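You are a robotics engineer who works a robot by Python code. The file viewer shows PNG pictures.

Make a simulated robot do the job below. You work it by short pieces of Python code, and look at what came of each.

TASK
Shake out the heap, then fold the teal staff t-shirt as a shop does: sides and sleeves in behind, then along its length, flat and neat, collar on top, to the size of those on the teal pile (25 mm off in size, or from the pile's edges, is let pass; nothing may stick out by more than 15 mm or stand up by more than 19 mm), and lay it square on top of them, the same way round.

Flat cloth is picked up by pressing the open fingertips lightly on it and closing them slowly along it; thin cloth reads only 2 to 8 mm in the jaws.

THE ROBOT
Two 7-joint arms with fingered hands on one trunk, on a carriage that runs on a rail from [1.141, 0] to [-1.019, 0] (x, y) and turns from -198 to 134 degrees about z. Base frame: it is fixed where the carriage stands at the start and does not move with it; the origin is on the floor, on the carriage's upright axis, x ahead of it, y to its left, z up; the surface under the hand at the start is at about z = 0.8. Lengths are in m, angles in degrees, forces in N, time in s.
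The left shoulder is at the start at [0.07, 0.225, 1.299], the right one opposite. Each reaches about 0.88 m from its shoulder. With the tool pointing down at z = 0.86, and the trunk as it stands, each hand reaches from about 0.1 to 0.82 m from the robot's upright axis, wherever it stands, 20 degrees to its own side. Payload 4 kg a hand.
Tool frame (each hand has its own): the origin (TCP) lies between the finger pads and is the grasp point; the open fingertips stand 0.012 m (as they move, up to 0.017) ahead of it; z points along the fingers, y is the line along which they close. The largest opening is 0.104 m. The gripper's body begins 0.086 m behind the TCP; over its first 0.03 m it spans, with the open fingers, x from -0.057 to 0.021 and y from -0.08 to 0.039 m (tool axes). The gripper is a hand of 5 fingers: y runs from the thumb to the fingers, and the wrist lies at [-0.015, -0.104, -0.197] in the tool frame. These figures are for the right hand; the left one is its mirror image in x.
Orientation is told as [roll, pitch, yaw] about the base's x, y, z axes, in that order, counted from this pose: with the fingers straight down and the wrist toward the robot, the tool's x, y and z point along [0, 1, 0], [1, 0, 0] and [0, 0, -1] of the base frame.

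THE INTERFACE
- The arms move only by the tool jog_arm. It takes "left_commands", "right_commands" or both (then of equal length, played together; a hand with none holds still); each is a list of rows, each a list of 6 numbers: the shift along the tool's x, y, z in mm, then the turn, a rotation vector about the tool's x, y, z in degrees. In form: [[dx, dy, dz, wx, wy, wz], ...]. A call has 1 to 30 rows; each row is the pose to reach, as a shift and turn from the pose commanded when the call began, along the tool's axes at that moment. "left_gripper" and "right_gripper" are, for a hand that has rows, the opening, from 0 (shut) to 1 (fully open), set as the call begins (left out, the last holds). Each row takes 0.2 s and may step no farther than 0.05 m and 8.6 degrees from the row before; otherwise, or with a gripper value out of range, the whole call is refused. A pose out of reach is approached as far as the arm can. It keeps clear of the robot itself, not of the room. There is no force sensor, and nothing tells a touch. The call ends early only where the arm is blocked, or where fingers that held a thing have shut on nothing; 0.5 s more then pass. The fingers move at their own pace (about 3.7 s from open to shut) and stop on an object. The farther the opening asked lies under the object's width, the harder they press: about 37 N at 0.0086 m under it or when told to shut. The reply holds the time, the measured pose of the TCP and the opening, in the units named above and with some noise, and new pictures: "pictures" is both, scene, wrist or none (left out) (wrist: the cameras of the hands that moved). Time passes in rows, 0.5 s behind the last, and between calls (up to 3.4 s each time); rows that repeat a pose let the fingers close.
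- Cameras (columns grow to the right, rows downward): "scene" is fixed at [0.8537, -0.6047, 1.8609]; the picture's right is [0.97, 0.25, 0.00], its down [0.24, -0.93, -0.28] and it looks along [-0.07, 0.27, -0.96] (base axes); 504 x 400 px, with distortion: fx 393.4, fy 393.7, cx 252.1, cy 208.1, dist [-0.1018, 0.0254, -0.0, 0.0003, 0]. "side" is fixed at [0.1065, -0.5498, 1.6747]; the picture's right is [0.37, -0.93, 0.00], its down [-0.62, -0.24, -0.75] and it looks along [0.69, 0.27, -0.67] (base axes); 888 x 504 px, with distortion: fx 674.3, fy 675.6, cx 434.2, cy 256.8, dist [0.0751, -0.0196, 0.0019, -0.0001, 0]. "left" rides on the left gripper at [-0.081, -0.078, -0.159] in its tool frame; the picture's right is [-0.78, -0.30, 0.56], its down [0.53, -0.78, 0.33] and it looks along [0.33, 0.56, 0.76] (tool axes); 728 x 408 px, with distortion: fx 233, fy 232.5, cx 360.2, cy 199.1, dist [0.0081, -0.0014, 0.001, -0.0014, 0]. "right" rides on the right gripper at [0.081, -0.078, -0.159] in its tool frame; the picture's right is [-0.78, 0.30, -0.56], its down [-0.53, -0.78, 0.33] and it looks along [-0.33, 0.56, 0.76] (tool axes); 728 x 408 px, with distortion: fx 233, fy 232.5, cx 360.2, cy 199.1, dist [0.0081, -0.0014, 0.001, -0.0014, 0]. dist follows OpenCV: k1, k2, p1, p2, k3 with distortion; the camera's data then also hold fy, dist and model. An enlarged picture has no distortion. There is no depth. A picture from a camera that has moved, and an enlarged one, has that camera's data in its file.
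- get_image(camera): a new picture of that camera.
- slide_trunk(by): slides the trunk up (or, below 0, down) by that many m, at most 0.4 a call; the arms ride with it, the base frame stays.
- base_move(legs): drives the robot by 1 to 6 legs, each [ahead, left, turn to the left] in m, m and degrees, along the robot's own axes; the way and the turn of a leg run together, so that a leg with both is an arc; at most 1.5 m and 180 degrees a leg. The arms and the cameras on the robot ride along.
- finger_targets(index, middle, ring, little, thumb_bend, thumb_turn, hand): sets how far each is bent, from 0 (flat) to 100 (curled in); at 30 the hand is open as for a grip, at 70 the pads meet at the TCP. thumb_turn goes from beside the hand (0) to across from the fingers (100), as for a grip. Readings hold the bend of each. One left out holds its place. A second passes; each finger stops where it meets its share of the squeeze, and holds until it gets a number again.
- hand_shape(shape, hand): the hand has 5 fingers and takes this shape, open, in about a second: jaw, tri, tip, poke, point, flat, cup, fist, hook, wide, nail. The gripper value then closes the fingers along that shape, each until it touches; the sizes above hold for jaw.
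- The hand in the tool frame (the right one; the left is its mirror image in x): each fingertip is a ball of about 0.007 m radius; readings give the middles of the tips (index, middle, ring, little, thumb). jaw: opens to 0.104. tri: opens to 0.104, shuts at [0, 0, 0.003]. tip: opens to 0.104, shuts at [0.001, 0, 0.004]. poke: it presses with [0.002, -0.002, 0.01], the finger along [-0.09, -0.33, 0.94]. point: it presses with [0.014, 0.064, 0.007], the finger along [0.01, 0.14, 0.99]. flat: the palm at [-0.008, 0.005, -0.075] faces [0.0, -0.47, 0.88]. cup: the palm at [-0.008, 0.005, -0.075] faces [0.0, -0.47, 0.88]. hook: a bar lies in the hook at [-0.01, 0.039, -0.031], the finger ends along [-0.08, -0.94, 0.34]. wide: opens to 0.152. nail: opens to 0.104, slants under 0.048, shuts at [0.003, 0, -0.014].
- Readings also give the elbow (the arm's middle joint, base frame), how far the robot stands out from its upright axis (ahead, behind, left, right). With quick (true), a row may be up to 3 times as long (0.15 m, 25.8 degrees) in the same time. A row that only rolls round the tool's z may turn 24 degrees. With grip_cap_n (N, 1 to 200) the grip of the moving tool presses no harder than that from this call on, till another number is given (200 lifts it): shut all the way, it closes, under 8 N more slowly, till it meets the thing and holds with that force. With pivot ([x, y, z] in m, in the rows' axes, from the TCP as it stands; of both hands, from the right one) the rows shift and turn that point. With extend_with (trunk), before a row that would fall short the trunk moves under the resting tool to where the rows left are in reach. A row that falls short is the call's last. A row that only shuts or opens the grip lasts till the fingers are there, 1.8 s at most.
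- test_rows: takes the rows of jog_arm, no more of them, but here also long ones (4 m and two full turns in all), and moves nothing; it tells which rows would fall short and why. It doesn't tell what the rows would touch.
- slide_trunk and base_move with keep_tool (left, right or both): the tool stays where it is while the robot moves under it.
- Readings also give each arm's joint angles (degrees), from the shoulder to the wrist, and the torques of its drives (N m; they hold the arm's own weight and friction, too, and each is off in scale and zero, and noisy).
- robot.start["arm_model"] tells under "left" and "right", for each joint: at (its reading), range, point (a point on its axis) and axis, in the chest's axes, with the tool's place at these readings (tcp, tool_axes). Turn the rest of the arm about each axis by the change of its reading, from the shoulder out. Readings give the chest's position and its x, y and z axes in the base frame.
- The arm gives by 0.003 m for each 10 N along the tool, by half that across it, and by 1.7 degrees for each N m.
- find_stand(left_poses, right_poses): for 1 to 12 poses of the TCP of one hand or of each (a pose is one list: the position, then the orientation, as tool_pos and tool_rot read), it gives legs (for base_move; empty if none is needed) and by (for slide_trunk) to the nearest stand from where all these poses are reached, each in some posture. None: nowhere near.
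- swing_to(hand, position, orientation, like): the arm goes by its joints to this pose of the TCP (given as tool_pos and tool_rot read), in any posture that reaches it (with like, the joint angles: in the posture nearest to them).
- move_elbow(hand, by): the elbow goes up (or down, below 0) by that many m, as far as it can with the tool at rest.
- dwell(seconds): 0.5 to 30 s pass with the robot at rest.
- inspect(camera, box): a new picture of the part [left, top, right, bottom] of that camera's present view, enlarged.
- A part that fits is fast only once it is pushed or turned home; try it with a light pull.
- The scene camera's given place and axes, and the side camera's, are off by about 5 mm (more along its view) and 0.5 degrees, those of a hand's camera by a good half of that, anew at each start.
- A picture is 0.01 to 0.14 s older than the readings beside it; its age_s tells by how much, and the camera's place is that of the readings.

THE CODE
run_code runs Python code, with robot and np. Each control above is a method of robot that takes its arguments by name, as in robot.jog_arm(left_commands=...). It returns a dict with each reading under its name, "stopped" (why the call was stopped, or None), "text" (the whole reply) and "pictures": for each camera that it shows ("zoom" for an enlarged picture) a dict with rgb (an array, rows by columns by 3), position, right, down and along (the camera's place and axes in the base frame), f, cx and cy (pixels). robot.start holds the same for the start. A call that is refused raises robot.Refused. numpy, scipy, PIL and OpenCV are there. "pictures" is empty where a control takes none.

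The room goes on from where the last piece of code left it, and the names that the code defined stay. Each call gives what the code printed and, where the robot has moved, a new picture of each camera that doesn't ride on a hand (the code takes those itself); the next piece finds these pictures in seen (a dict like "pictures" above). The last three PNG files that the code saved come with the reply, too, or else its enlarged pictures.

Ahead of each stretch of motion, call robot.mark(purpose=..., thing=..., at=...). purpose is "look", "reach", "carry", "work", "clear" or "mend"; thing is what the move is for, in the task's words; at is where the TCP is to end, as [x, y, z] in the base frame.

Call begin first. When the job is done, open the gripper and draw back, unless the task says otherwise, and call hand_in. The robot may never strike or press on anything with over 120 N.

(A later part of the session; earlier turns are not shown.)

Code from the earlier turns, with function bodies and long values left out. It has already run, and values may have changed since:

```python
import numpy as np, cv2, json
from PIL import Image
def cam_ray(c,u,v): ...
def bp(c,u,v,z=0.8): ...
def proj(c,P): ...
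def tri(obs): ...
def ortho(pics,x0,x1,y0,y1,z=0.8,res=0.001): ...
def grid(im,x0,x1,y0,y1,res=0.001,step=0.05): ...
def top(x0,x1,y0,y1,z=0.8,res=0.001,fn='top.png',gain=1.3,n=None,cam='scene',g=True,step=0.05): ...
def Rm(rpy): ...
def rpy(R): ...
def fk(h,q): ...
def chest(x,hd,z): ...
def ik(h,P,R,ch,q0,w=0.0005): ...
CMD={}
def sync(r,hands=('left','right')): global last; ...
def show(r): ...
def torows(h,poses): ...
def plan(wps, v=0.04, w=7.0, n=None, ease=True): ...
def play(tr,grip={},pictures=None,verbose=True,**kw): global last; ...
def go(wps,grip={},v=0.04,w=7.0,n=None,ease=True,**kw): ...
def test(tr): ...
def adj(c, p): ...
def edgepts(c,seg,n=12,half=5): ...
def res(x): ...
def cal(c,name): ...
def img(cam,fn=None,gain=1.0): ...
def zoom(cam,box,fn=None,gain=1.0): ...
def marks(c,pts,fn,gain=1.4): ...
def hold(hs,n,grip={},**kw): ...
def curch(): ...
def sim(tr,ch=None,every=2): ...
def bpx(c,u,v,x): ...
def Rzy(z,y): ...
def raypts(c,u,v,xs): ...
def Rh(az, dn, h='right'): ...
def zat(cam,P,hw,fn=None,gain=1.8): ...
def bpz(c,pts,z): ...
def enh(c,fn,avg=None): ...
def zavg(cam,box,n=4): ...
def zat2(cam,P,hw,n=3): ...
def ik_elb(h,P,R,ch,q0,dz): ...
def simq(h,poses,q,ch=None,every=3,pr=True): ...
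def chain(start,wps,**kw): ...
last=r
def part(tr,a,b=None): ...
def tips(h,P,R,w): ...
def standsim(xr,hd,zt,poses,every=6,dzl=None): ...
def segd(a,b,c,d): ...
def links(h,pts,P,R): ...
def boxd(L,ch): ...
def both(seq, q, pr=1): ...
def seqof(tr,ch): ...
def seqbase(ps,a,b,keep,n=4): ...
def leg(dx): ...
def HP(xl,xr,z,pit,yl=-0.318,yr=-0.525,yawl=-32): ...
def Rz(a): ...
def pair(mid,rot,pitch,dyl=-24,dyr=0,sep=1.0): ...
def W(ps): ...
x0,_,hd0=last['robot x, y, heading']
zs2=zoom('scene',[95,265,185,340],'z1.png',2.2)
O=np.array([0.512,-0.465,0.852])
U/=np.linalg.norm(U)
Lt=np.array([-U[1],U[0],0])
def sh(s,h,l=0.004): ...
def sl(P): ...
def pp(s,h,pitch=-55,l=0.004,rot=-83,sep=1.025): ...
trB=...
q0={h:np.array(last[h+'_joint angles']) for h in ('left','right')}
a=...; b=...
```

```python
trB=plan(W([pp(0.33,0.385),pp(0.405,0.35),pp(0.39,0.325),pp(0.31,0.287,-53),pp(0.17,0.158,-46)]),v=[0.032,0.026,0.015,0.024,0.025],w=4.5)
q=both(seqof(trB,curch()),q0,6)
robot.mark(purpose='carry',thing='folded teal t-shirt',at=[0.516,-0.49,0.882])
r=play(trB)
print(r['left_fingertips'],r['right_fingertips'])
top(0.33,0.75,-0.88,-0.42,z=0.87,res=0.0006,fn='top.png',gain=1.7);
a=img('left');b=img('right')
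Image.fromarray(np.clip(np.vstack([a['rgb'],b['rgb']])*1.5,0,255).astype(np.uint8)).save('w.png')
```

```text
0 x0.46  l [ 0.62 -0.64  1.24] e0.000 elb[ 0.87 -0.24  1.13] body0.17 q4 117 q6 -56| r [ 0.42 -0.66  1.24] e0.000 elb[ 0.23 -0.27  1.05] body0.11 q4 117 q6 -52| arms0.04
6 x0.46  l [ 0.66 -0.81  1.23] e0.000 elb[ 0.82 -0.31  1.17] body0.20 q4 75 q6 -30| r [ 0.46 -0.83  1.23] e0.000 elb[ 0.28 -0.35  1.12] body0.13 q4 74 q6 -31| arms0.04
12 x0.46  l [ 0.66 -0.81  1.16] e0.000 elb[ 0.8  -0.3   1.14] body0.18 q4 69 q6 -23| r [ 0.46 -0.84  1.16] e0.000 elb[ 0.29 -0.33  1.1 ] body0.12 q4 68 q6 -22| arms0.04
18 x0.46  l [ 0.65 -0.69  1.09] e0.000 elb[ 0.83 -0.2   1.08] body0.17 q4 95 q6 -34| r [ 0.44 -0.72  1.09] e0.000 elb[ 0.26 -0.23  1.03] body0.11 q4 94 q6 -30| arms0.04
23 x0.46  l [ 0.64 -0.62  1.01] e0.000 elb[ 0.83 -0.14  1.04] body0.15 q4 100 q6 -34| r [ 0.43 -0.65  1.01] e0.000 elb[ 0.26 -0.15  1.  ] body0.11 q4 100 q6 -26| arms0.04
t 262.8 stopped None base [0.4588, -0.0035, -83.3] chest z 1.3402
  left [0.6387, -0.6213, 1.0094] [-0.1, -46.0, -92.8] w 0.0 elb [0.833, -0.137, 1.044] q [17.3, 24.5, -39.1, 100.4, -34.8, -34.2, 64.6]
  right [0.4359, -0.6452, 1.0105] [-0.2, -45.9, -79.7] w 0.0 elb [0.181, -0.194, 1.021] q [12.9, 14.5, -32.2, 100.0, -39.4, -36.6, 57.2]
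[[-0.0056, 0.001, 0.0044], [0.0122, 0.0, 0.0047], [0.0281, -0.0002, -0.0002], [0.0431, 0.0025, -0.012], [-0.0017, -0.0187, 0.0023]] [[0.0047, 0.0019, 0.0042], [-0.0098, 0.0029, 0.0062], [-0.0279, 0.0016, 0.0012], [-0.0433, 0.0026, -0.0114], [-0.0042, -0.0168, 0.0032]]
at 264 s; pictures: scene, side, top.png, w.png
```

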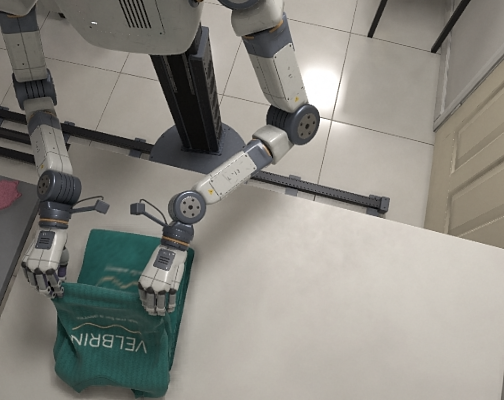

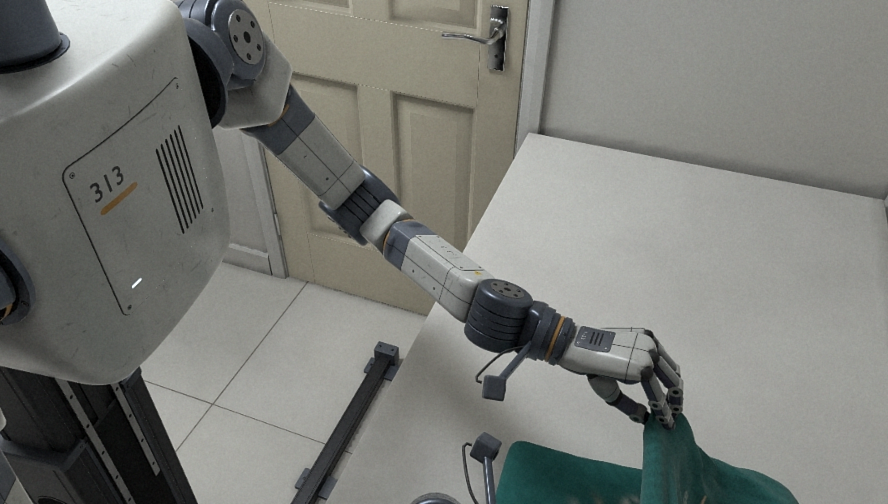

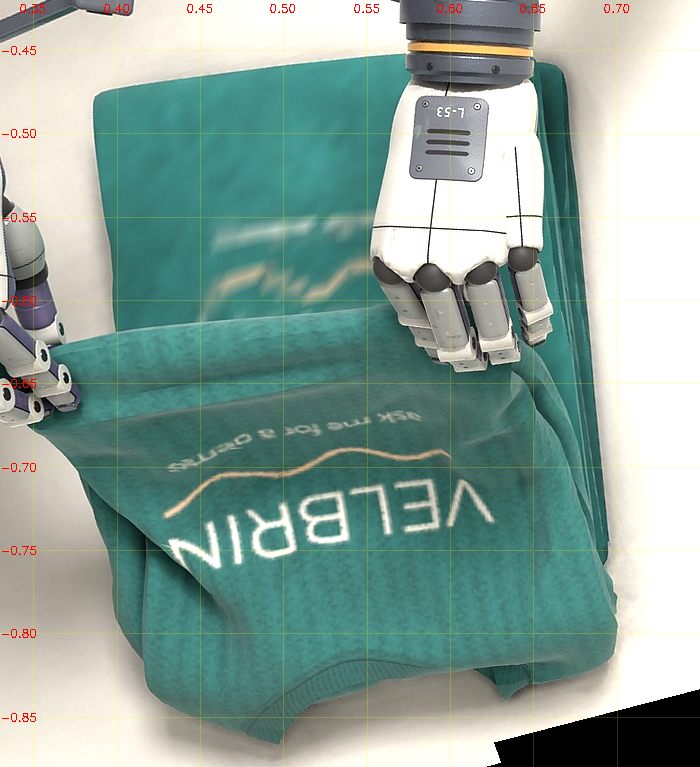

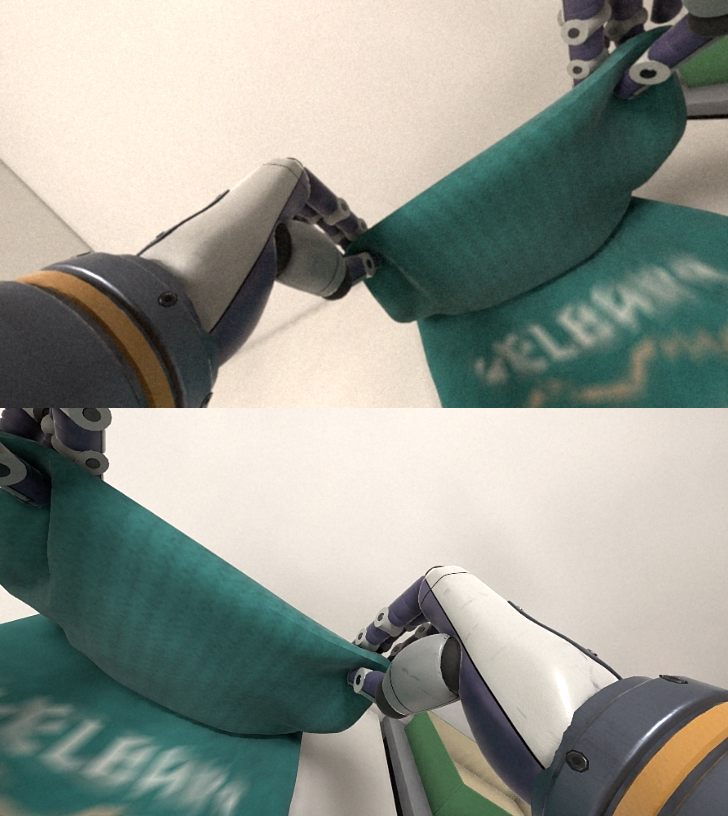

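```python
trC=plan(W([pp(0.105,0.148,-45),pp(0.06,0.092,-45)]),v=[0.016,0.02],w=4.5)
r=play(trC)
print(r['left_fingertips'],r['right_fingertips'])
top(0.33,0.75,-0.88,-0.42,z=0.87,res=0.0006,fn='top.png',gain=1.7);
a=img('left');b=img('right')
Image.fromarray(np.clip(np.vstack([a['rgb'],b['rgb']])*1.5,0,255).astype(np.uint8)).save('w.png')
```

```text
t 267.0 stopped None base [0.4587, -0.0035, -83.3] chest z 1.3397
  left [0.6251, -0.5121, 0.9434] [0.1, -45.0, -92.9] w 0.0 elb [0.817, -0.026, 1.023] q [-3.5, 23.6, -35.3, 108.1, -55.6, -30.8, 74.3]
  right [0.4231, -0.5357, 0.9442] [-0.3, -45.0, -79.6] w 0.0 elb [0.172, -0.077, 1.008] q [-7.6, 13.6, -29.8, 107.5, -59.4, -31.0, 68.1]
[[-0.0056, 0.001, 0.0044], [0.0122, 0.0, 0.0047], [0.0281, -0.0002, -0.0002], [0.0431, 0.0025, -0.012], [-0.0017, -0.0187, 0.0023]] [[0.0051, 0.0008, 0.0039], [-0.0098, 0.0029, 0.0062], [-0.0279, 0.0016, 0.0012], [-0.0433, 0.0026, -0.0114], [-0.0042, -0.0168, 0.0032]]
at 268 s; pictures: scene, side, top.png, w.png
```

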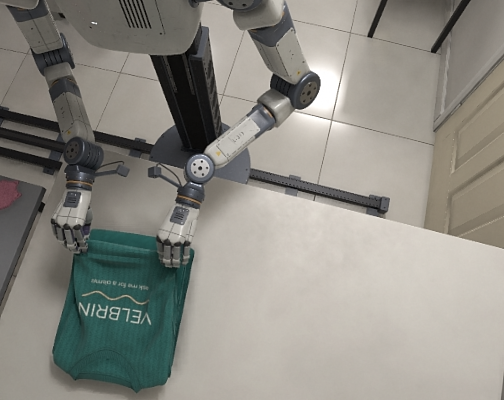

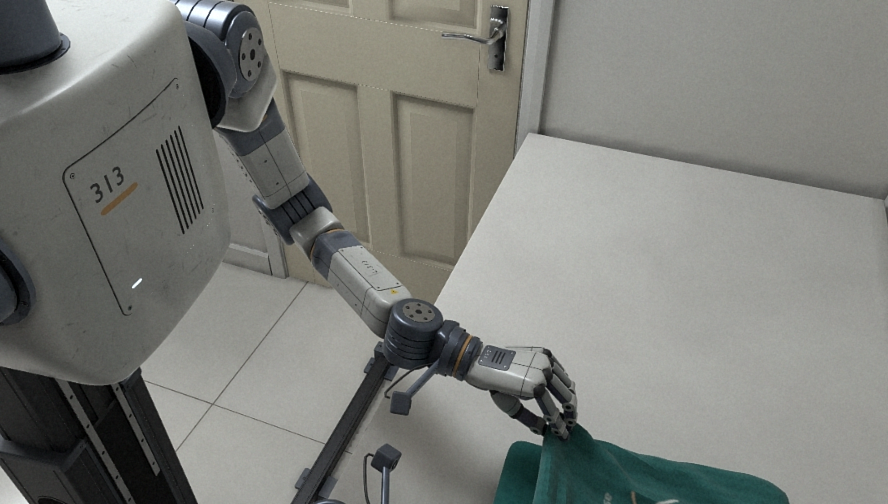

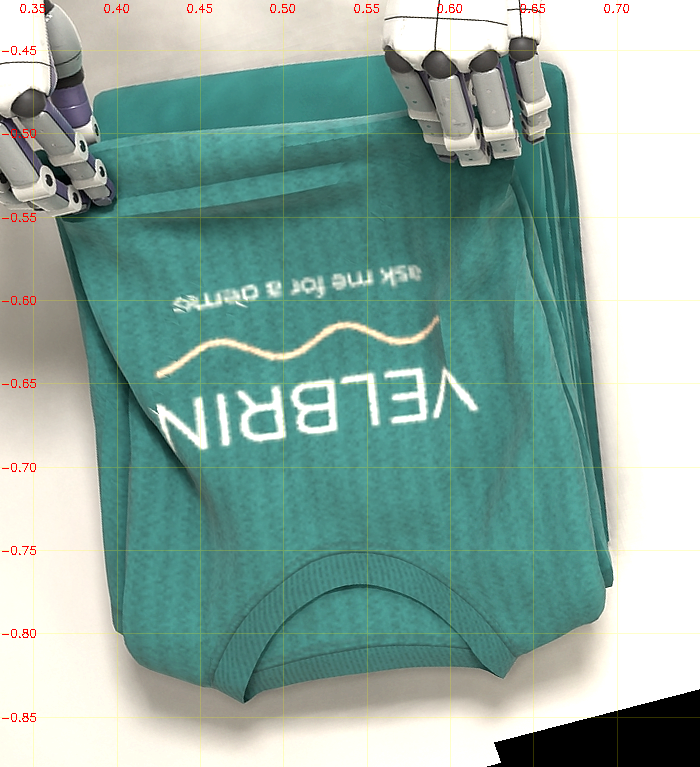

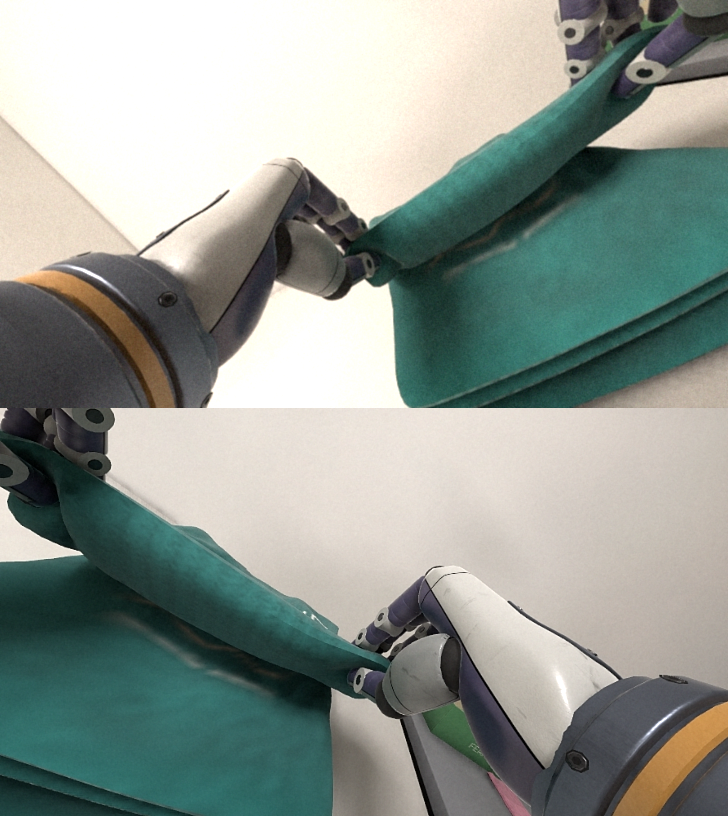

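```python
trD=plan(W([pp(0.036,0.058,-45,l=0.007),pp(0.02,0.032,-45,l=0.008)]),v=[0.016,0.012],w=4.5)
r=play(trD)
print(r['left_fingertips'],r['right_fingertips'])
def outline(im_fn='top.png',x0=0.33,y1=-0.42,res=0.0006):
    import cv2
    im=np.array(Image.open(im_fn).convert('RGB'))
    pts=[(0.376,-0.478),(0.646,-0.452),(0.685,-0.762),(0.628,-0.805),(0.479,-0.825),(0.411,-0.797)]
    px=np.array([[(x-x0)/res,(y1-y)/res] for x,y in pts]).round().astype(np.int32)
    cv2.polylines(im,[px],True,(255,0,255),1);Image.fromarray(im).save(im_fn)
top(0.33,0.75,-0.88,-0.42,z=0.87,res=0.0006,fn='top.png',gain=1.7);outline()
a=img('left');b=img('right')
Image.fromarray(np.clip(np.vstack([a['rgb'],b['rgb']])*1.5,0,255).astype(np.uint8)).save('w.png')
```

```text
t 273.2 stopped None base [0.4587, -0.0035, -83.3] chest z 1.3401
  left [0.6243, -0.472, 0.884] [0.2, -45.0, -92.9] w 0.0 elb [0.794, 0.018, 1.021] q [-11.8, 20.3, -32.4, 101.6, -80.8, -25.2, 94.9]
  right [0.4222, -0.4956, 0.8844] [-0.3, -45.1, -79.6] w 0.0 elb [0.174, -0.042, 1.011] q [-13.4, 12.7, -30.6, 100.5, -83.3, -28.4, 90.8]
[[-0.0056, 0.001, 0.0044], [0.0122, 0.0, 0.0047], [0.0281, -0.0002, -0.0002], [0.0431, 0.0025, -0.012], [-0.0017, -0.0187, 0.0023]] [[0.005, 0.0021, 0.0038], [-0.0098, 0.0029, 0.0062], [-0.0279, 0.0016, 0.0012], [-0.0433, 0.0026, -0.0114], [-0.0042, -0.0168, 0.0032]]
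at 274 s; pictures: scene, side, top.png, w.png
```

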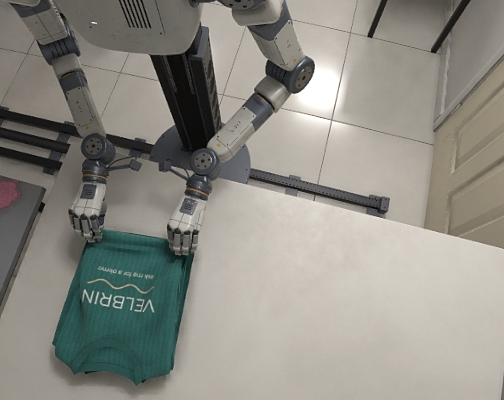

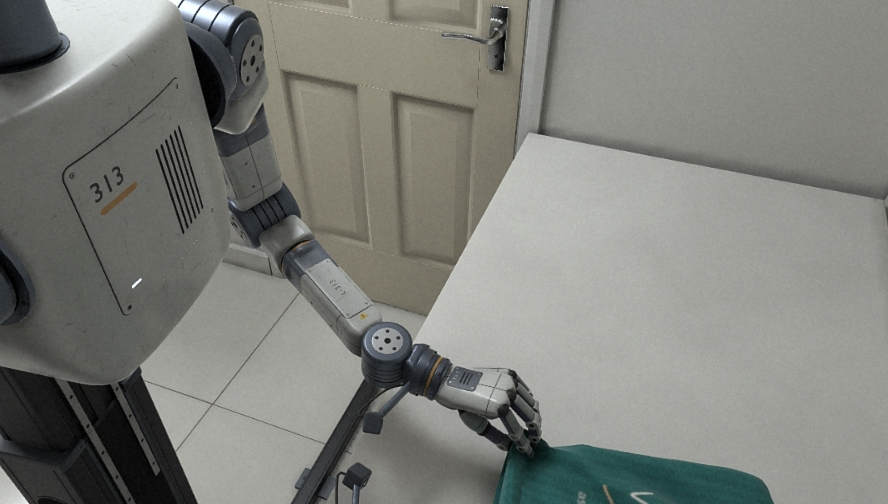

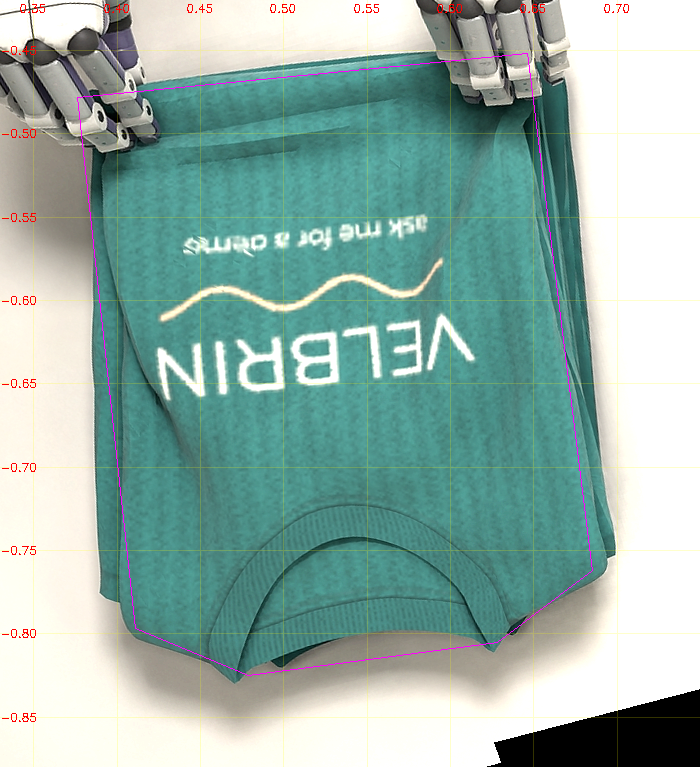

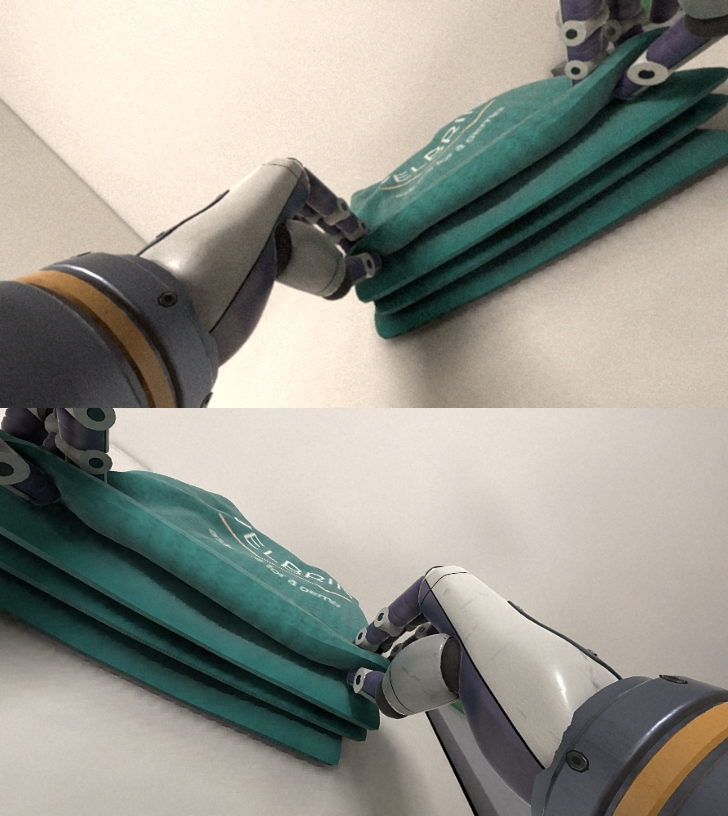

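```python
robot.mark(purpose='clear',thing='folded teal t-shirt',at=[0.512,-0.41,0.915])
t1={h:[CMD[h]]*4 for h in ('left','right')}
t2=plan(W([pp(-0.02,0.032,-45,l=0.008),pp(-0.055,0.06,-42,l=0.008)]),v=[0.010,0.016],w=4.5)
tr={h:t1[h]+t2[h] for h in t1}
r=play(tr,grip={'left':0.35,'right':0.35})
top(0.33,0.75,-0.88,-0.42,z=0.87,res=0.0006,fn='top.png',gain=1.7);outline()
a=img('left');b=img('right')
Image.fromarray(np.clip(np.vstack([a['rgb'],b['rgb']])*1.5,0,255).astype(np.uint8)).save('w.png')
```

```text
t 278.0 stopped None base [0.4587, -0.0035, -83.3] chest z 1.34
  left [0.6155, -0.397, 0.9116] [0.2, -42.2, -92.9] w 0.0374 elb [0.807, 0.08, 1.044] q [-23.4, 23.9, -32.7, 115.9, -74.0, -29.3, 84.1]
  right [0.4134, -0.4211, 0.9125] [-0.1, -42.2, -79.7] w 0.0364 elb [0.152, 0.021, 1.034] q [-25.4, 15.2, -31.4, 114.8, -77.7, -31.3, 80.7]
at 278 s; pictures: scene, side, top.png, w.png
```

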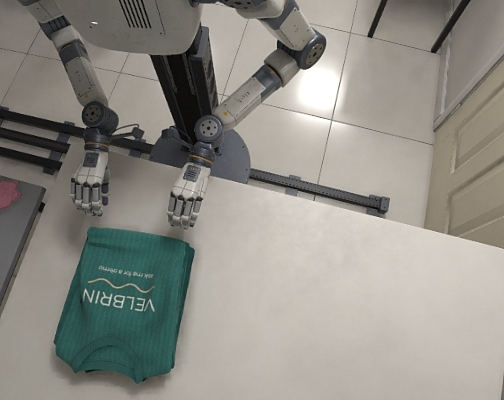

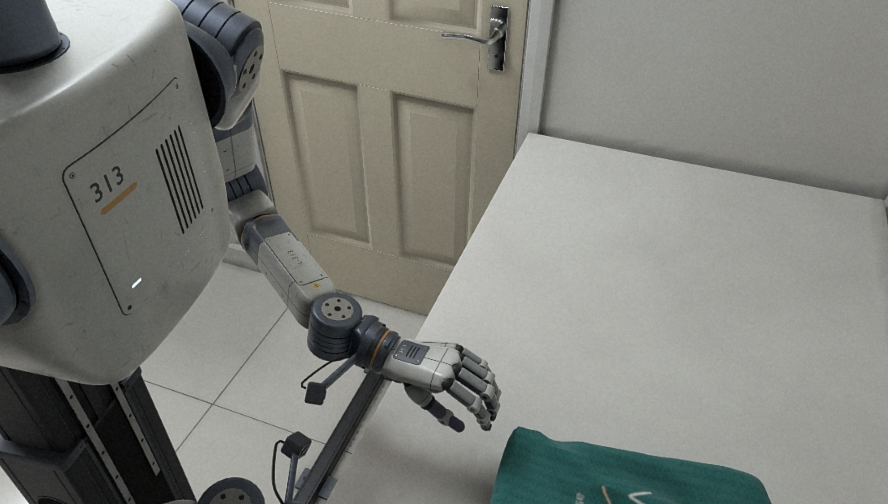

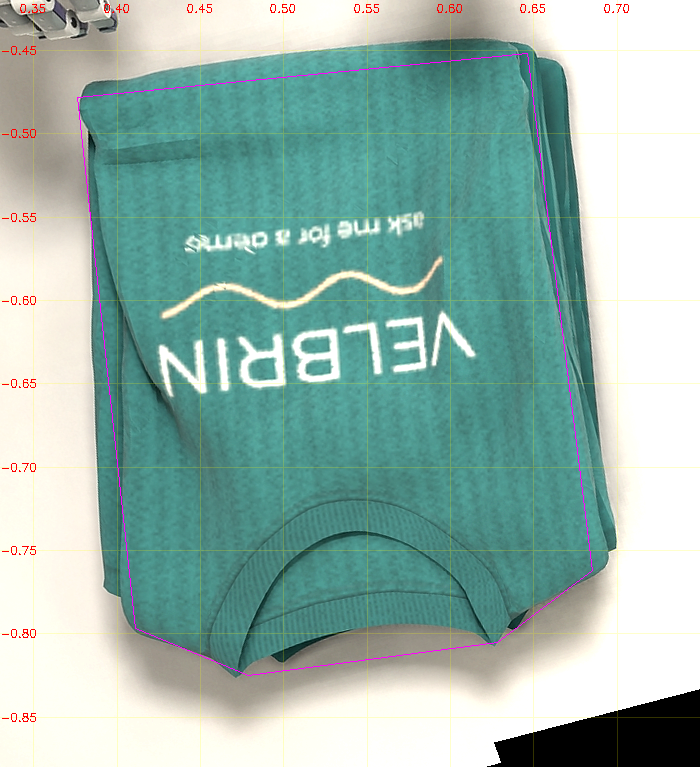

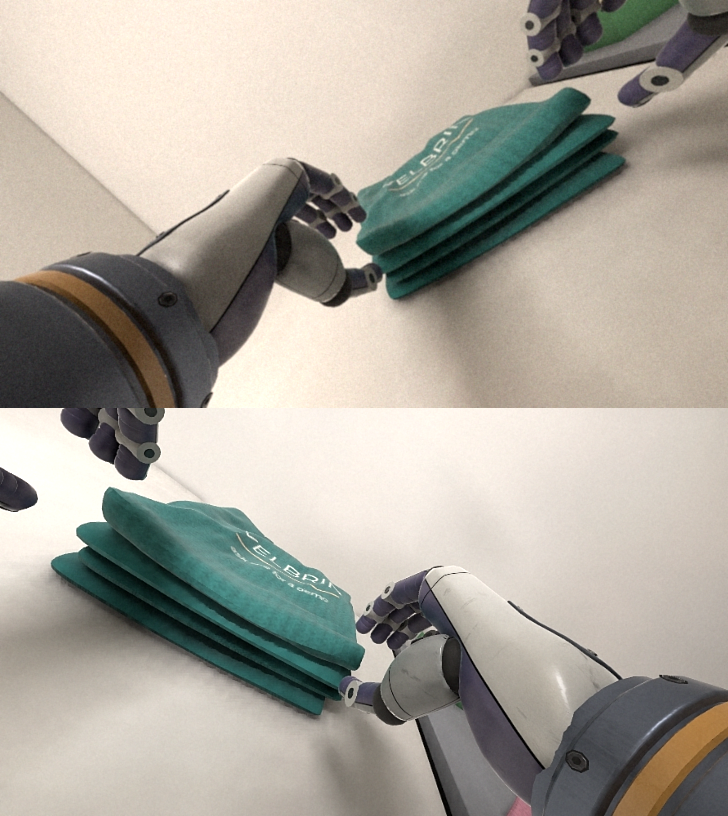

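```python
zl=zoom('left',[340,70,650,310],'z1.png',1.7)
zr=zoom('right',[40,60,390,320],'z2.png',1.5)
zd=zoom('side',[480,400,790,504],'z3.png',1.7)
print(zl['rgb'].shape,zr['rgb'].shape,zd['rgb'].shape,zl['position'],zr['position'])
```

```text
(409, 728, 3) (409, 728, 3) (505, 888, 3) [ 0.54144181 -0.22508848  0.97639512] [ 0.46584044 -0.24715434  0.97776407]
at 278 s; pictures: z1.png, z2.png, z3.png
```

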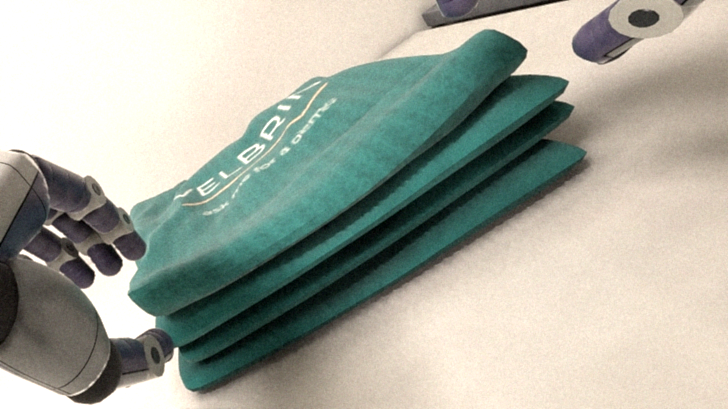

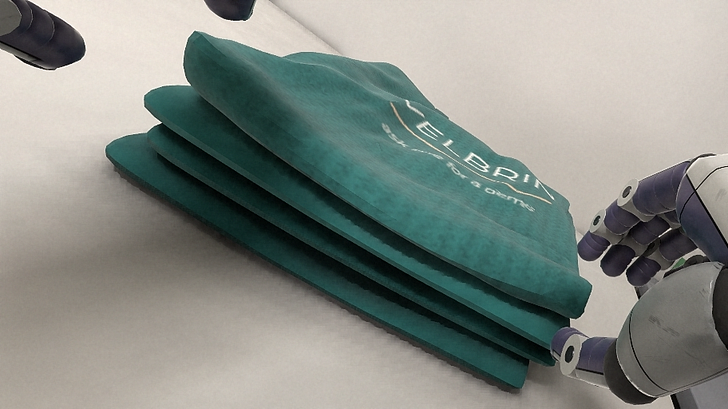

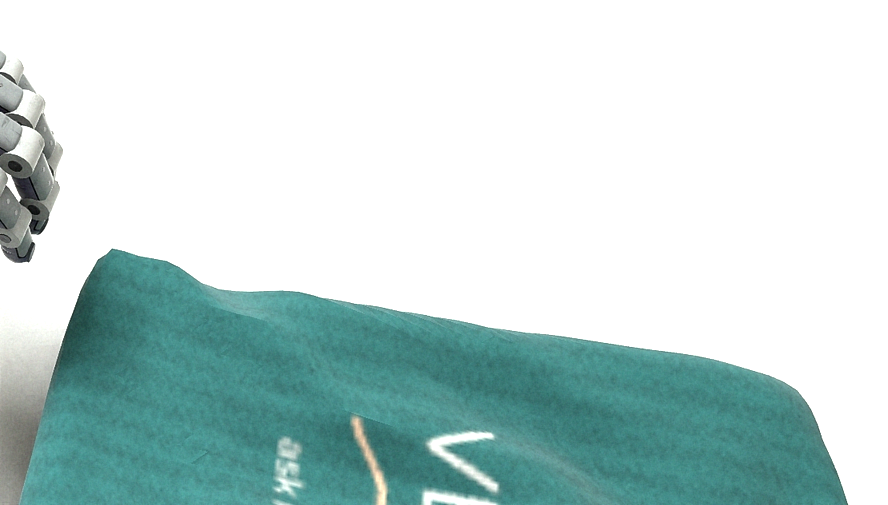

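```python
import cv2
def sample(c,P):
    uv=proj(c,P.reshape(-1,3)).astype(np.float32).reshape(P.shape[:-1]+(2,))
    return cv2.remap(c['rgb'],uv[...,0],uv[...,1],cv2.INTER_CUBIC,borderValue=(0,0,0))
def elev(c,s=0.0,l0=-0.18,l1=0.18,z0=0.79,z1=0.93,res=0.0004,gain=1.7):
    ls=np.arange(l1,l0,-res);zs_=np.arange(z1,z0,-res)
    P=O[None,None]*[1,1,0]+s*U+ls[None,:,None]*Lt+zs_[:,None,None]*np.array([0,0,1.])
    im=np.clip(sample(c,P)*gain,0,255).astype(np.uint8).copy()
    for z in np.arange(0.8,z1,0.02):
        v=int((z1-z)/res);cv2.line(im,(0,v),(im.shape[1],v),(255,255,0),1);cv2.putText(im,'%.2f'%z,(0,v-2),0,0.4,(255,0,0),1)
    for l in np.arange(-0.15,0.16,0.05):
        u=int((l1-l)/res);cv2.line(im,(u,0),(u,12),(255,0,0),1);cv2.putText(im,'%.2f'%l,(u+2,12),0,0.4,(255,0,0),1)
    return im
Image.fromarray(np.vstack([elev(zl,-0.005),elev(zr,-0.005)])).save('e.png')
zs=zoom('scene',[65,255,175,335],'z1.png',1.8)
zl2=zoom('left',[385,105,495,205],'z2.png',1.8)
print(zs['rgb'].shape)
```

```text
(396, 504, 3)
at 278 s; pictures: e.png, z1.png, z2.png
```

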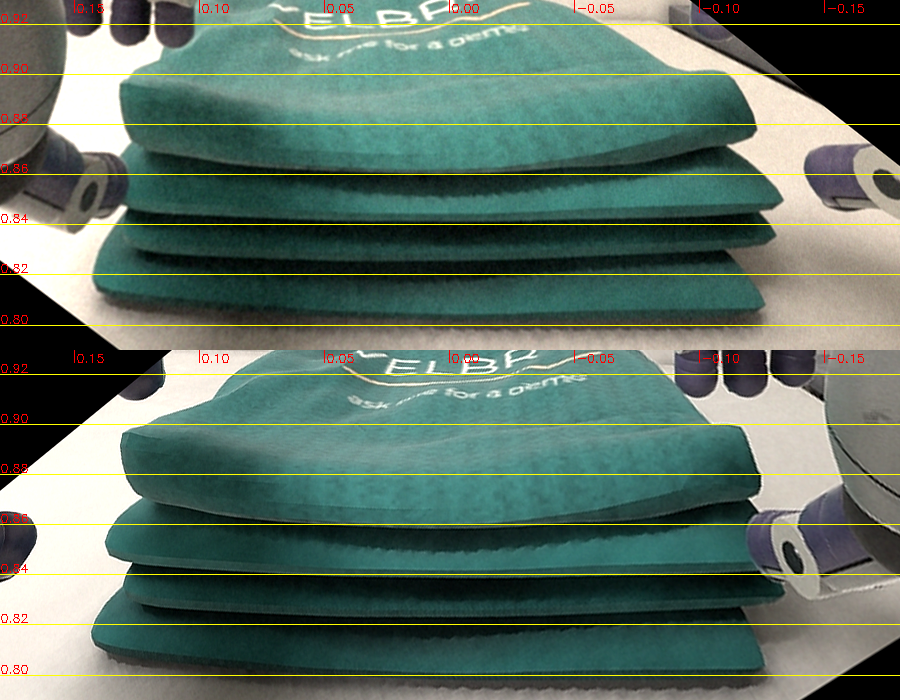

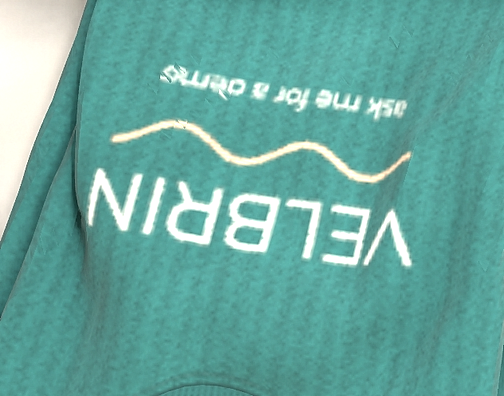

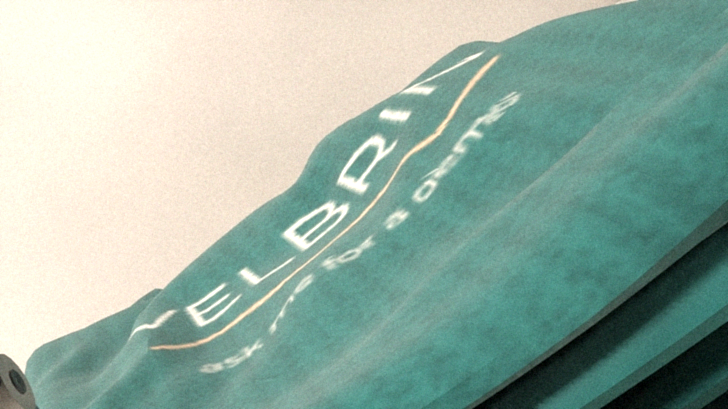

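```python
for n,a,b in [('line+x',(409,154),(151,347)),('line-x',(113,140),(498,57)),('Vapex',(392,211),(175,310)),('E',(366,209),(201,324)),('L',(312,205),(252,283)),('B',(273,199),(303,249)),('R',(222,190),(361,193)),('I',(161,179),(403,123)),('N',(99,171),(482,54)),('ask',(405,108),(201,370)),('demo',(163,72),(517,95)),('Vtop',(410,264),(134,331))]:
    P,e=tri([(zs,*a),(zl2,*b)]);print(n,P.round(3),sl(P),round(e[0],4))
print(tri([(zs,409,154),(zd,355,418)]))
print(tri([(zs,392,211),(zd,428,440)]))
print(tri([(zs,410,264),(zd,494,435)]))
```

```text
line+x [ 0.602 -0.575  0.893] [0.12  0.076] 0.0013
line-x [ 0.441 -0.61   0.899] [ 0.136 -0.087] 0.0009
Vapex [ 0.596 -0.608  0.891] [0.152 0.067] 0.0045
E [ 0.585 -0.61   0.881] [0.152 0.056] 0.0016
L [ 0.558 -0.615  0.882] [0.155 0.028] 0.0034
B [ 0.534 -0.618  0.881] [0.154 0.004] 0.0027
R [ 0.505 -0.621  0.885] [ 0.154 -0.025] 0.0015
I [ 0.476 -0.623  0.898] [ 0.153 -0.054] 0.0028
N [ 0.441 -0.628  0.9  ] [ 0.153 -0.09 ] 0.001
ask [ 0.588 -0.551  0.882] [0.094 0.066] 0.0013
demo [ 0.453 -0.567  0.894] [ 0.095 -0.071] 0.0015
Vtop [ 0.617 -0.632  0.889] [0.179 0.085] 0.0021
(array([ 0.59981466, -0.57530851,  0.89066798]), [np.float64(0.00020386166884812617), np.float64(0.00020386166884821738)])
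(array([ 0.60082046, -0.60683244,  0.89100728]), [np.float64(0.0006227368149972879), np.float64(0.0006227368149974369)])
(array([ 0.61792606, -0.63250586,  0.8844027 ]), [np.float64(0.00035966218269519487), np.float64(0.00035966218269515193)])
at 278 s; pictures: none, as the robot has not moved
```

```python
zoom('scene',[42,318,126,385],'z1.png',1.9)
zoom('scene',[112,325,196,392],'z2.png',1.9)
zoom('scene',[0,170,200,400],'z3.png',1.5);
```

```text
at 278 s; pictures: z1.png, z2.png, z3.png
```

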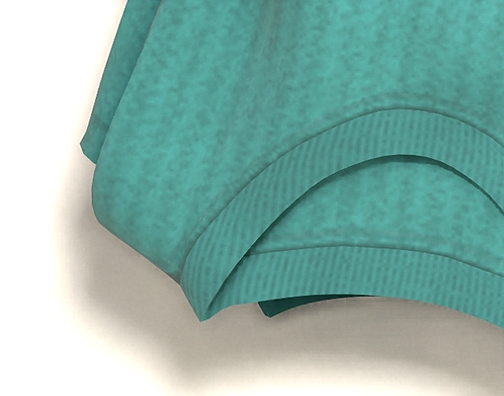

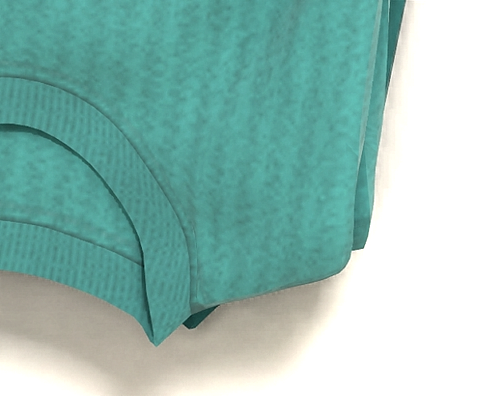

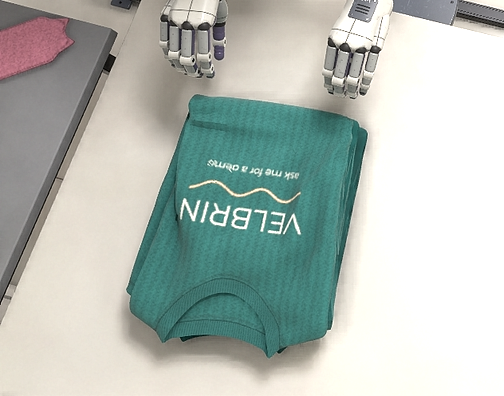

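```python
robot.mark(purpose='reach',thing='folded teal t-shirt, to pat it flat',at=[0.515,-0.43,0.83])
r=robot.hand_shape(shape='flat',hand='right');r=robot.hand_shape(shape='flat',hand='left');last=r;show(r)
for h in ('left','right'): print(h,r[h+'_bend'],r[h+'_fingertips'])
a=img('left');b=img('right')
Image.fromarray(np.clip(np.vstack([a['rgb'],b['rgb']])*1.5,0,255).astype(np.uint8)).save('w.png')
zoom('side',[260,290,560,504],'z1.png',1.4);
```

```text
t 279.8 stopped None base [0.4587, -0.0035, -83.3] chest z 1.34
  left [0.6153, -0.3973, 0.9116] [0.2, -42.3, -92.9] w 0.096 elb [0.807, 0.08, 1.044] q [-23.4, 23.9, -32.7, 115.9, -74.1, -29.3, 84.2]
  right [0.413, -0.4213, 0.9124] [-0.1, -42.2, -79.7] w 0.0 elb [0.152, 0.021, 1.034] q [-25.4, 15.2, -31.4, 114.8, -77.8, -31.3, 80.8]
left [3.0, 4.0, 4.0, 11.0, 73.0, 7.0] [[-0.0119, 0.0932, -0.0203], [0.0118, 0.1003, -0.0141], [0.033, 0.0939, -0.0201], [0.0528, 0.0702, -0.0298], [-0.0467, 0.0532, -0.046]]
right [0.0, 0.0, 0.0, 0.0, 32.0, 0.0] [[0.0121, 0.0957, -0.0255], [-0.0104, 0.1064, -0.0189], [-0.033, 0.0977, -0.0243], [-0.0539, 0.0751, -0.0355], [0.0411, 0.0559, -0.0471]]
at 280 s; pictures: scene, side, w.png, z1.png
```

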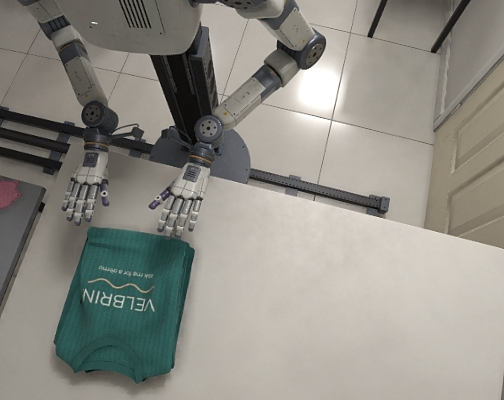

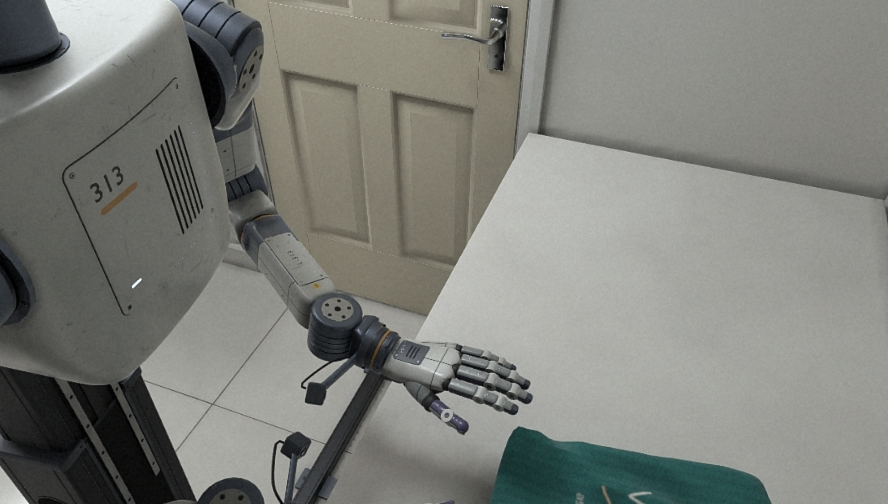

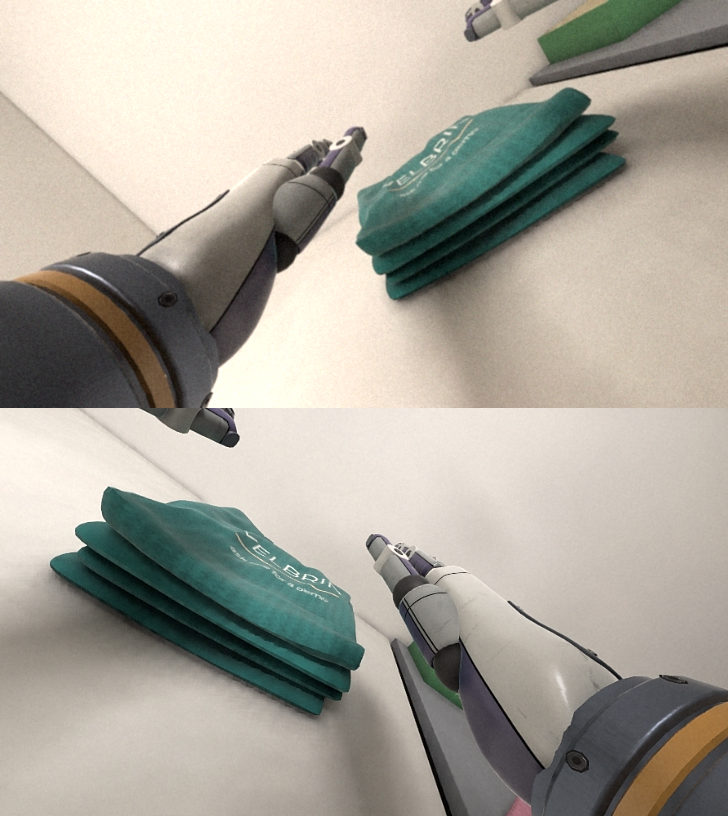

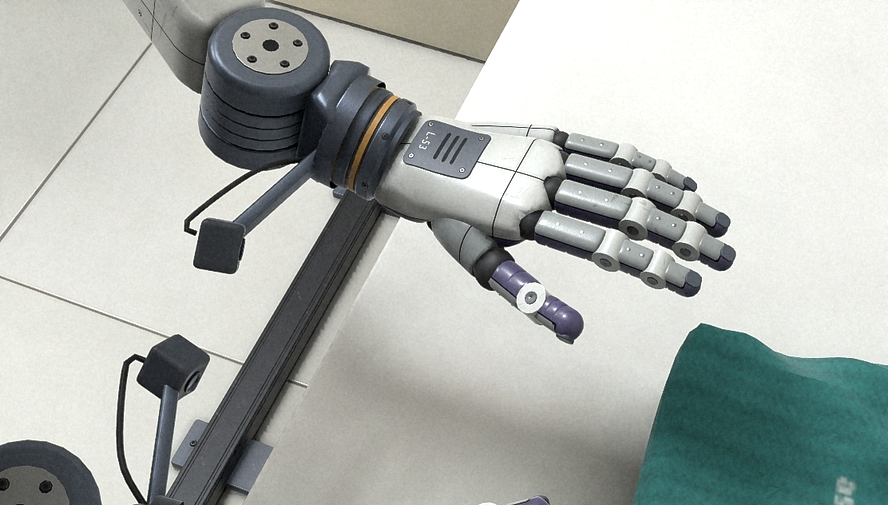

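```python
nF=np.array([0,-0.471,0.882])
def Ctool(h): return np.array([-0.0105 if h=='right' else 0.0105,0.100,-0.023])+0.007*nF
def fp(h,s,l,z,yaw,slant,roll=0):
    R=Rm([roll,-(28.1-slant),yaw]);P=O+s*U+l*Lt;P[2]=z
    return (P-R@Ctool(h),R)
FT={'right':np.array([[0.0121,0.0957,-0.0255],[-0.0104,0.1064,-0.0189],[-0.033,0.0977,-0.0243],[-0.0539,0.0751,-0.0355],[0.0411,0.0559,-0.0471],[-0.008,0.005,-0.075],[0.081,-0.078,-0.159],[-0.015,-0.104,-0.197]])}
FT['left']=FT['right']*[-1,1,1]
def ftips(h,ps):
    p,R=ps
    for n,t in zip(['idx','mid','ring','lit','thumb','palm','cam','wrist'],FT[h]):
        P=p+R@t;print(n,sl(P),round(P[2],3),end=' | ')
    print()
for h in CMD: ftips(h,CMD[h])
def fpair(s,l,z,spl,slant,lc=0.004): return {'left':fp('left',s,lc+l,z,-83.3-spl,slant),'right':fp('right',s,lc-l,z,-83.3+spl,slant)}
dn=fpair(0.062,0.088,0.860,13,4)
for h in dn: ftips(h,dn[h])
trP=plan(W([fpair(0.06,0.088,0.915,13,3),dn]),v=[0.03,0.014],w=5)
q0={h:np.array(last[h+'_joint angles']) for h in ('left','right')}
q=both(seqof(trP,curch()),q0,2);r=test(trP)
```

```text
idx [-0.004  0.089] 0.995 | mid [0.012 0.109] 0.997 | ring [0.006 0.133] 0.995 | lit [-0.014  0.158] 0.989 | thumb [-0.052  0.068] 0.984 | palm [-0.099  0.126] 0.971 | cam [-0.231  0.058] 0.978 | wrist [-0.259  0.16 ] 0.989 | 
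idx [-0.002 -0.079] 0.995 | mid [ 0.012 -0.101] 0.997 | ring [ 0.003 -0.124] 0.995 | lit [-0.02  -0.146] 0.989 | thumb [-0.047 -0.052] 0.984 | palm [-0.101 -0.105] 0.971 | cam [-0.224 -0.023] 0.978 | wrist [-0.263 -0.121] 0.989 | 
idx [0.053 0.071] 0.868 | mid [0.07 0.09] 0.866 | ring [0.065 0.114] 0.867 | lit [0.045 0.14 ] 0.868 | thumb [0.002 0.053] 0.871 | palm [-0.043  0.114] 0.876 | cam [-0.171  0.052] 0.918 | wrist [-0.187  0.154] 0.943 | 
idx [ 0.053 -0.063] 0.868 | mid [ 0.07  -0.082] 0.866 | ring [ 0.065 -0.106] 0.867 | lit [ 0.045 -0.132] 0.868 | thumb [ 0.002 -0.045] 0.871 | palm [-0.043 -0.106] 0.876 | cam [-0.171 -0.044] 0.918 | wrist [-0.187 -0.146] 0.943 | 
0 x0.46  l [ 0.61 -0.4   0.91] e0.000 elb[0.81 0.07 1.04] body0.13 q4 116 q6 -30| r [ 0.41 -0.43  0.91] e0.000 elb[0.15 0.01 1.03] body0.10 q4 115 q6 -32| arms0.04
2 x0.46  l [ 0.61 -0.42  0.88] e0.000 elb[0.83 0.02 1.04] body0.13 q4 113 q6 -36| r [ 0.42 -0.45  0.88] e0.000 elb[ 0.12 -0.04  1.03] body0.12 q4 113 q6 -36| arms0.04
4 x0.46  l [ 0.61 -0.43  0.86] e0.000 elb[ 0.85 -0.01  1.04] body0.13 q4 110 q6 -40| r [ 0.42 -0.46  0.86] e0.000 elb[ 0.1  -0.09  1.03] body0.13 q4 110 q6 -39| arms0.05
6 x0.46  l [ 0.61 -0.43  0.83] e0.000 elb[ 0.84 -0.01  1.03] body0.15 q4 105 q6 -37| r [ 0.42 -0.46  0.83] e0.000 elb[ 0.11 -0.09  1.03] body0.15 q4 105 q6 -35| arms0.05
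8 x0.46  l [ 0.61 -0.43  0.81] e0.000 elb[ 0.83 -0.01  1.03] body0.16 q4 101 q6 -34| r [ 0.42 -0.46  0.81] e0.000 elb[ 0.12 -0.08  1.02] body0.16 q4 101 q6 -32| arms0.05
9 x0.46  l [ 0.61 -0.43  0.81] e0.000 elb[ 0.82 -0.01  1.03] body0.16 q4 100 q6 -33| r [ 0.42 -0.46  0.81] e0.000 elb[ 0.12 -0.08  1.02] body0.16 q4 100 q6 -31| arms0.05
every row is in reach
left fingertips at the last pose, as now bent (base frame): [[0.59, -0.509, 0.863], [0.611, -0.52, 0.859], [0.634, -0.514, 0.862], [0.657, -0.491, 0.861], [0.56, -0.458, 0.869]]
right fingertips at the last pose, as now bent (base frame): [[0.456, -0.525, 0.867], [0.439, -0.544, 0.866], [0.415, -0.542, 0.867], [0.386, -0.525, 0.868], [0.468, -0.472, 0.871]]
at 280 s; pictures: scene, side
```

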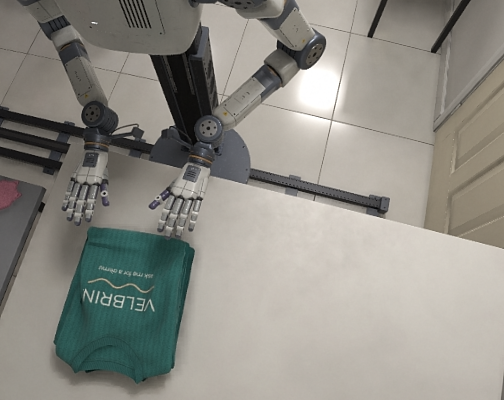

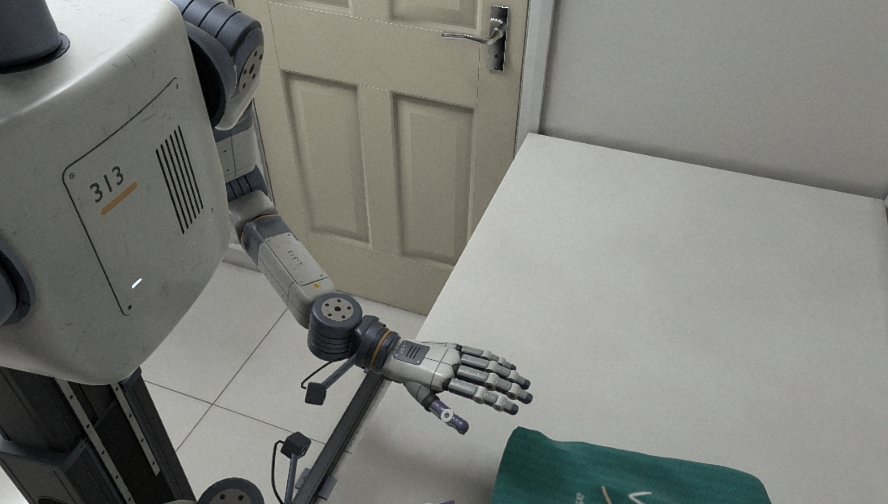

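```python
robot.mark(purpose='work',thing='near corners of the folded t-shirt, pat flat',at=[float(v) for v in dn['right'][0].round(3)])
tr={h:trP[h]+[trP[h][-1]]*2 for h in trP}
r=play(tr)
for h in ('left','right'): print(h,r[h+'_bend'],(np.array(r[h+'_tool_pos'])-CMD[h][0]).round(4))
a=img('left');b=img('right')
w1=np.vstack([a['rgb'],b['rgb']])
r=go(W([fpair(0.06,0.088,0.925,13,4)]),v=0.02)
a=img('left');b=img('right')
Image.fromarray(np.clip(np.hstack([w1,np.vstack([a['rgb'],b['rgb']])])*1.5,0,255).astype(np.uint8)).save('w.png')
def zon(cam,pts,fn=None,gain=1.6,m=8):
    c=img(cam);H,W_=c['rgb'].shape[:2];uv=proj(c,pts)
    l,t=np.maximum(uv.min(0)-m,0);r_,b=np.minimum(uv.max(0)+m,[W_,H])
    return zoom(cam,[l,t,r_,b],fn,gain)
def wp(s,l,z): P=O+s*U+l*Lt;P[2]=z;return P
box=[wp(0,l,z) for l in(-0.15,0.15) for z in (0.81,0.91)]
zl=zon('left',box);zr=zon('right',box)
Image.fromarray(np.vstack([elev(zl,-0.005),elev(zr,-0.005)])).save('e.png')
```

```text
t 282.7 stopped None base [0.4587, -0.0035, -83.3] chest z 1.34
  left [0.6093, -0.4346, 0.809] [-0.1, -25.4, -96.3] w 0.0 elb [0.819, -0.0041, 1.026] q [-7.3, 24.8, -40.4, 100.0, -41.3, -31.3, 65.3]
  right [0.4194, -0.457, 0.8092] [-0.1, -25.3, -70.1] w 0.096 elb [0.126, -0.0741, 1.022] q [-9.0, 21.9, -37.3, 99.8, -39.4, -29.5, 59.7]
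left [0.0, 0.0, 0.0, 0.0, 32.0, 0.0] [ 0.0002 -0.0009  0.0038]
right [0.0, 0.0, 0.0, 1.0, 32.0, 0.0] [ 0.0011 -0.0008  0.004 ]
t 284.4 stopped None base [0.4587, -0.0035, -83.3] chest z 1.3401
  left [0.6093, -0.4317, 0.8704] [-0.1, -24.2, -96.4] w 0.0 elb [0.85, -0.015, 1.04] q [-4.8, 30.4, -43.3, 112.8, -29.9, -42.4, 58.0]
  right [0.4186, -0.4543, 0.8704] [-0.1, -24.0, -70.1] w 0.096 elb [0.1, -0.089, 1.032] q [-7.1, 27.1, -39.7, 112.6, -28.2, -41.0, 52.2]
at 284 s; pictures: scene, side, w.png, e.png
```

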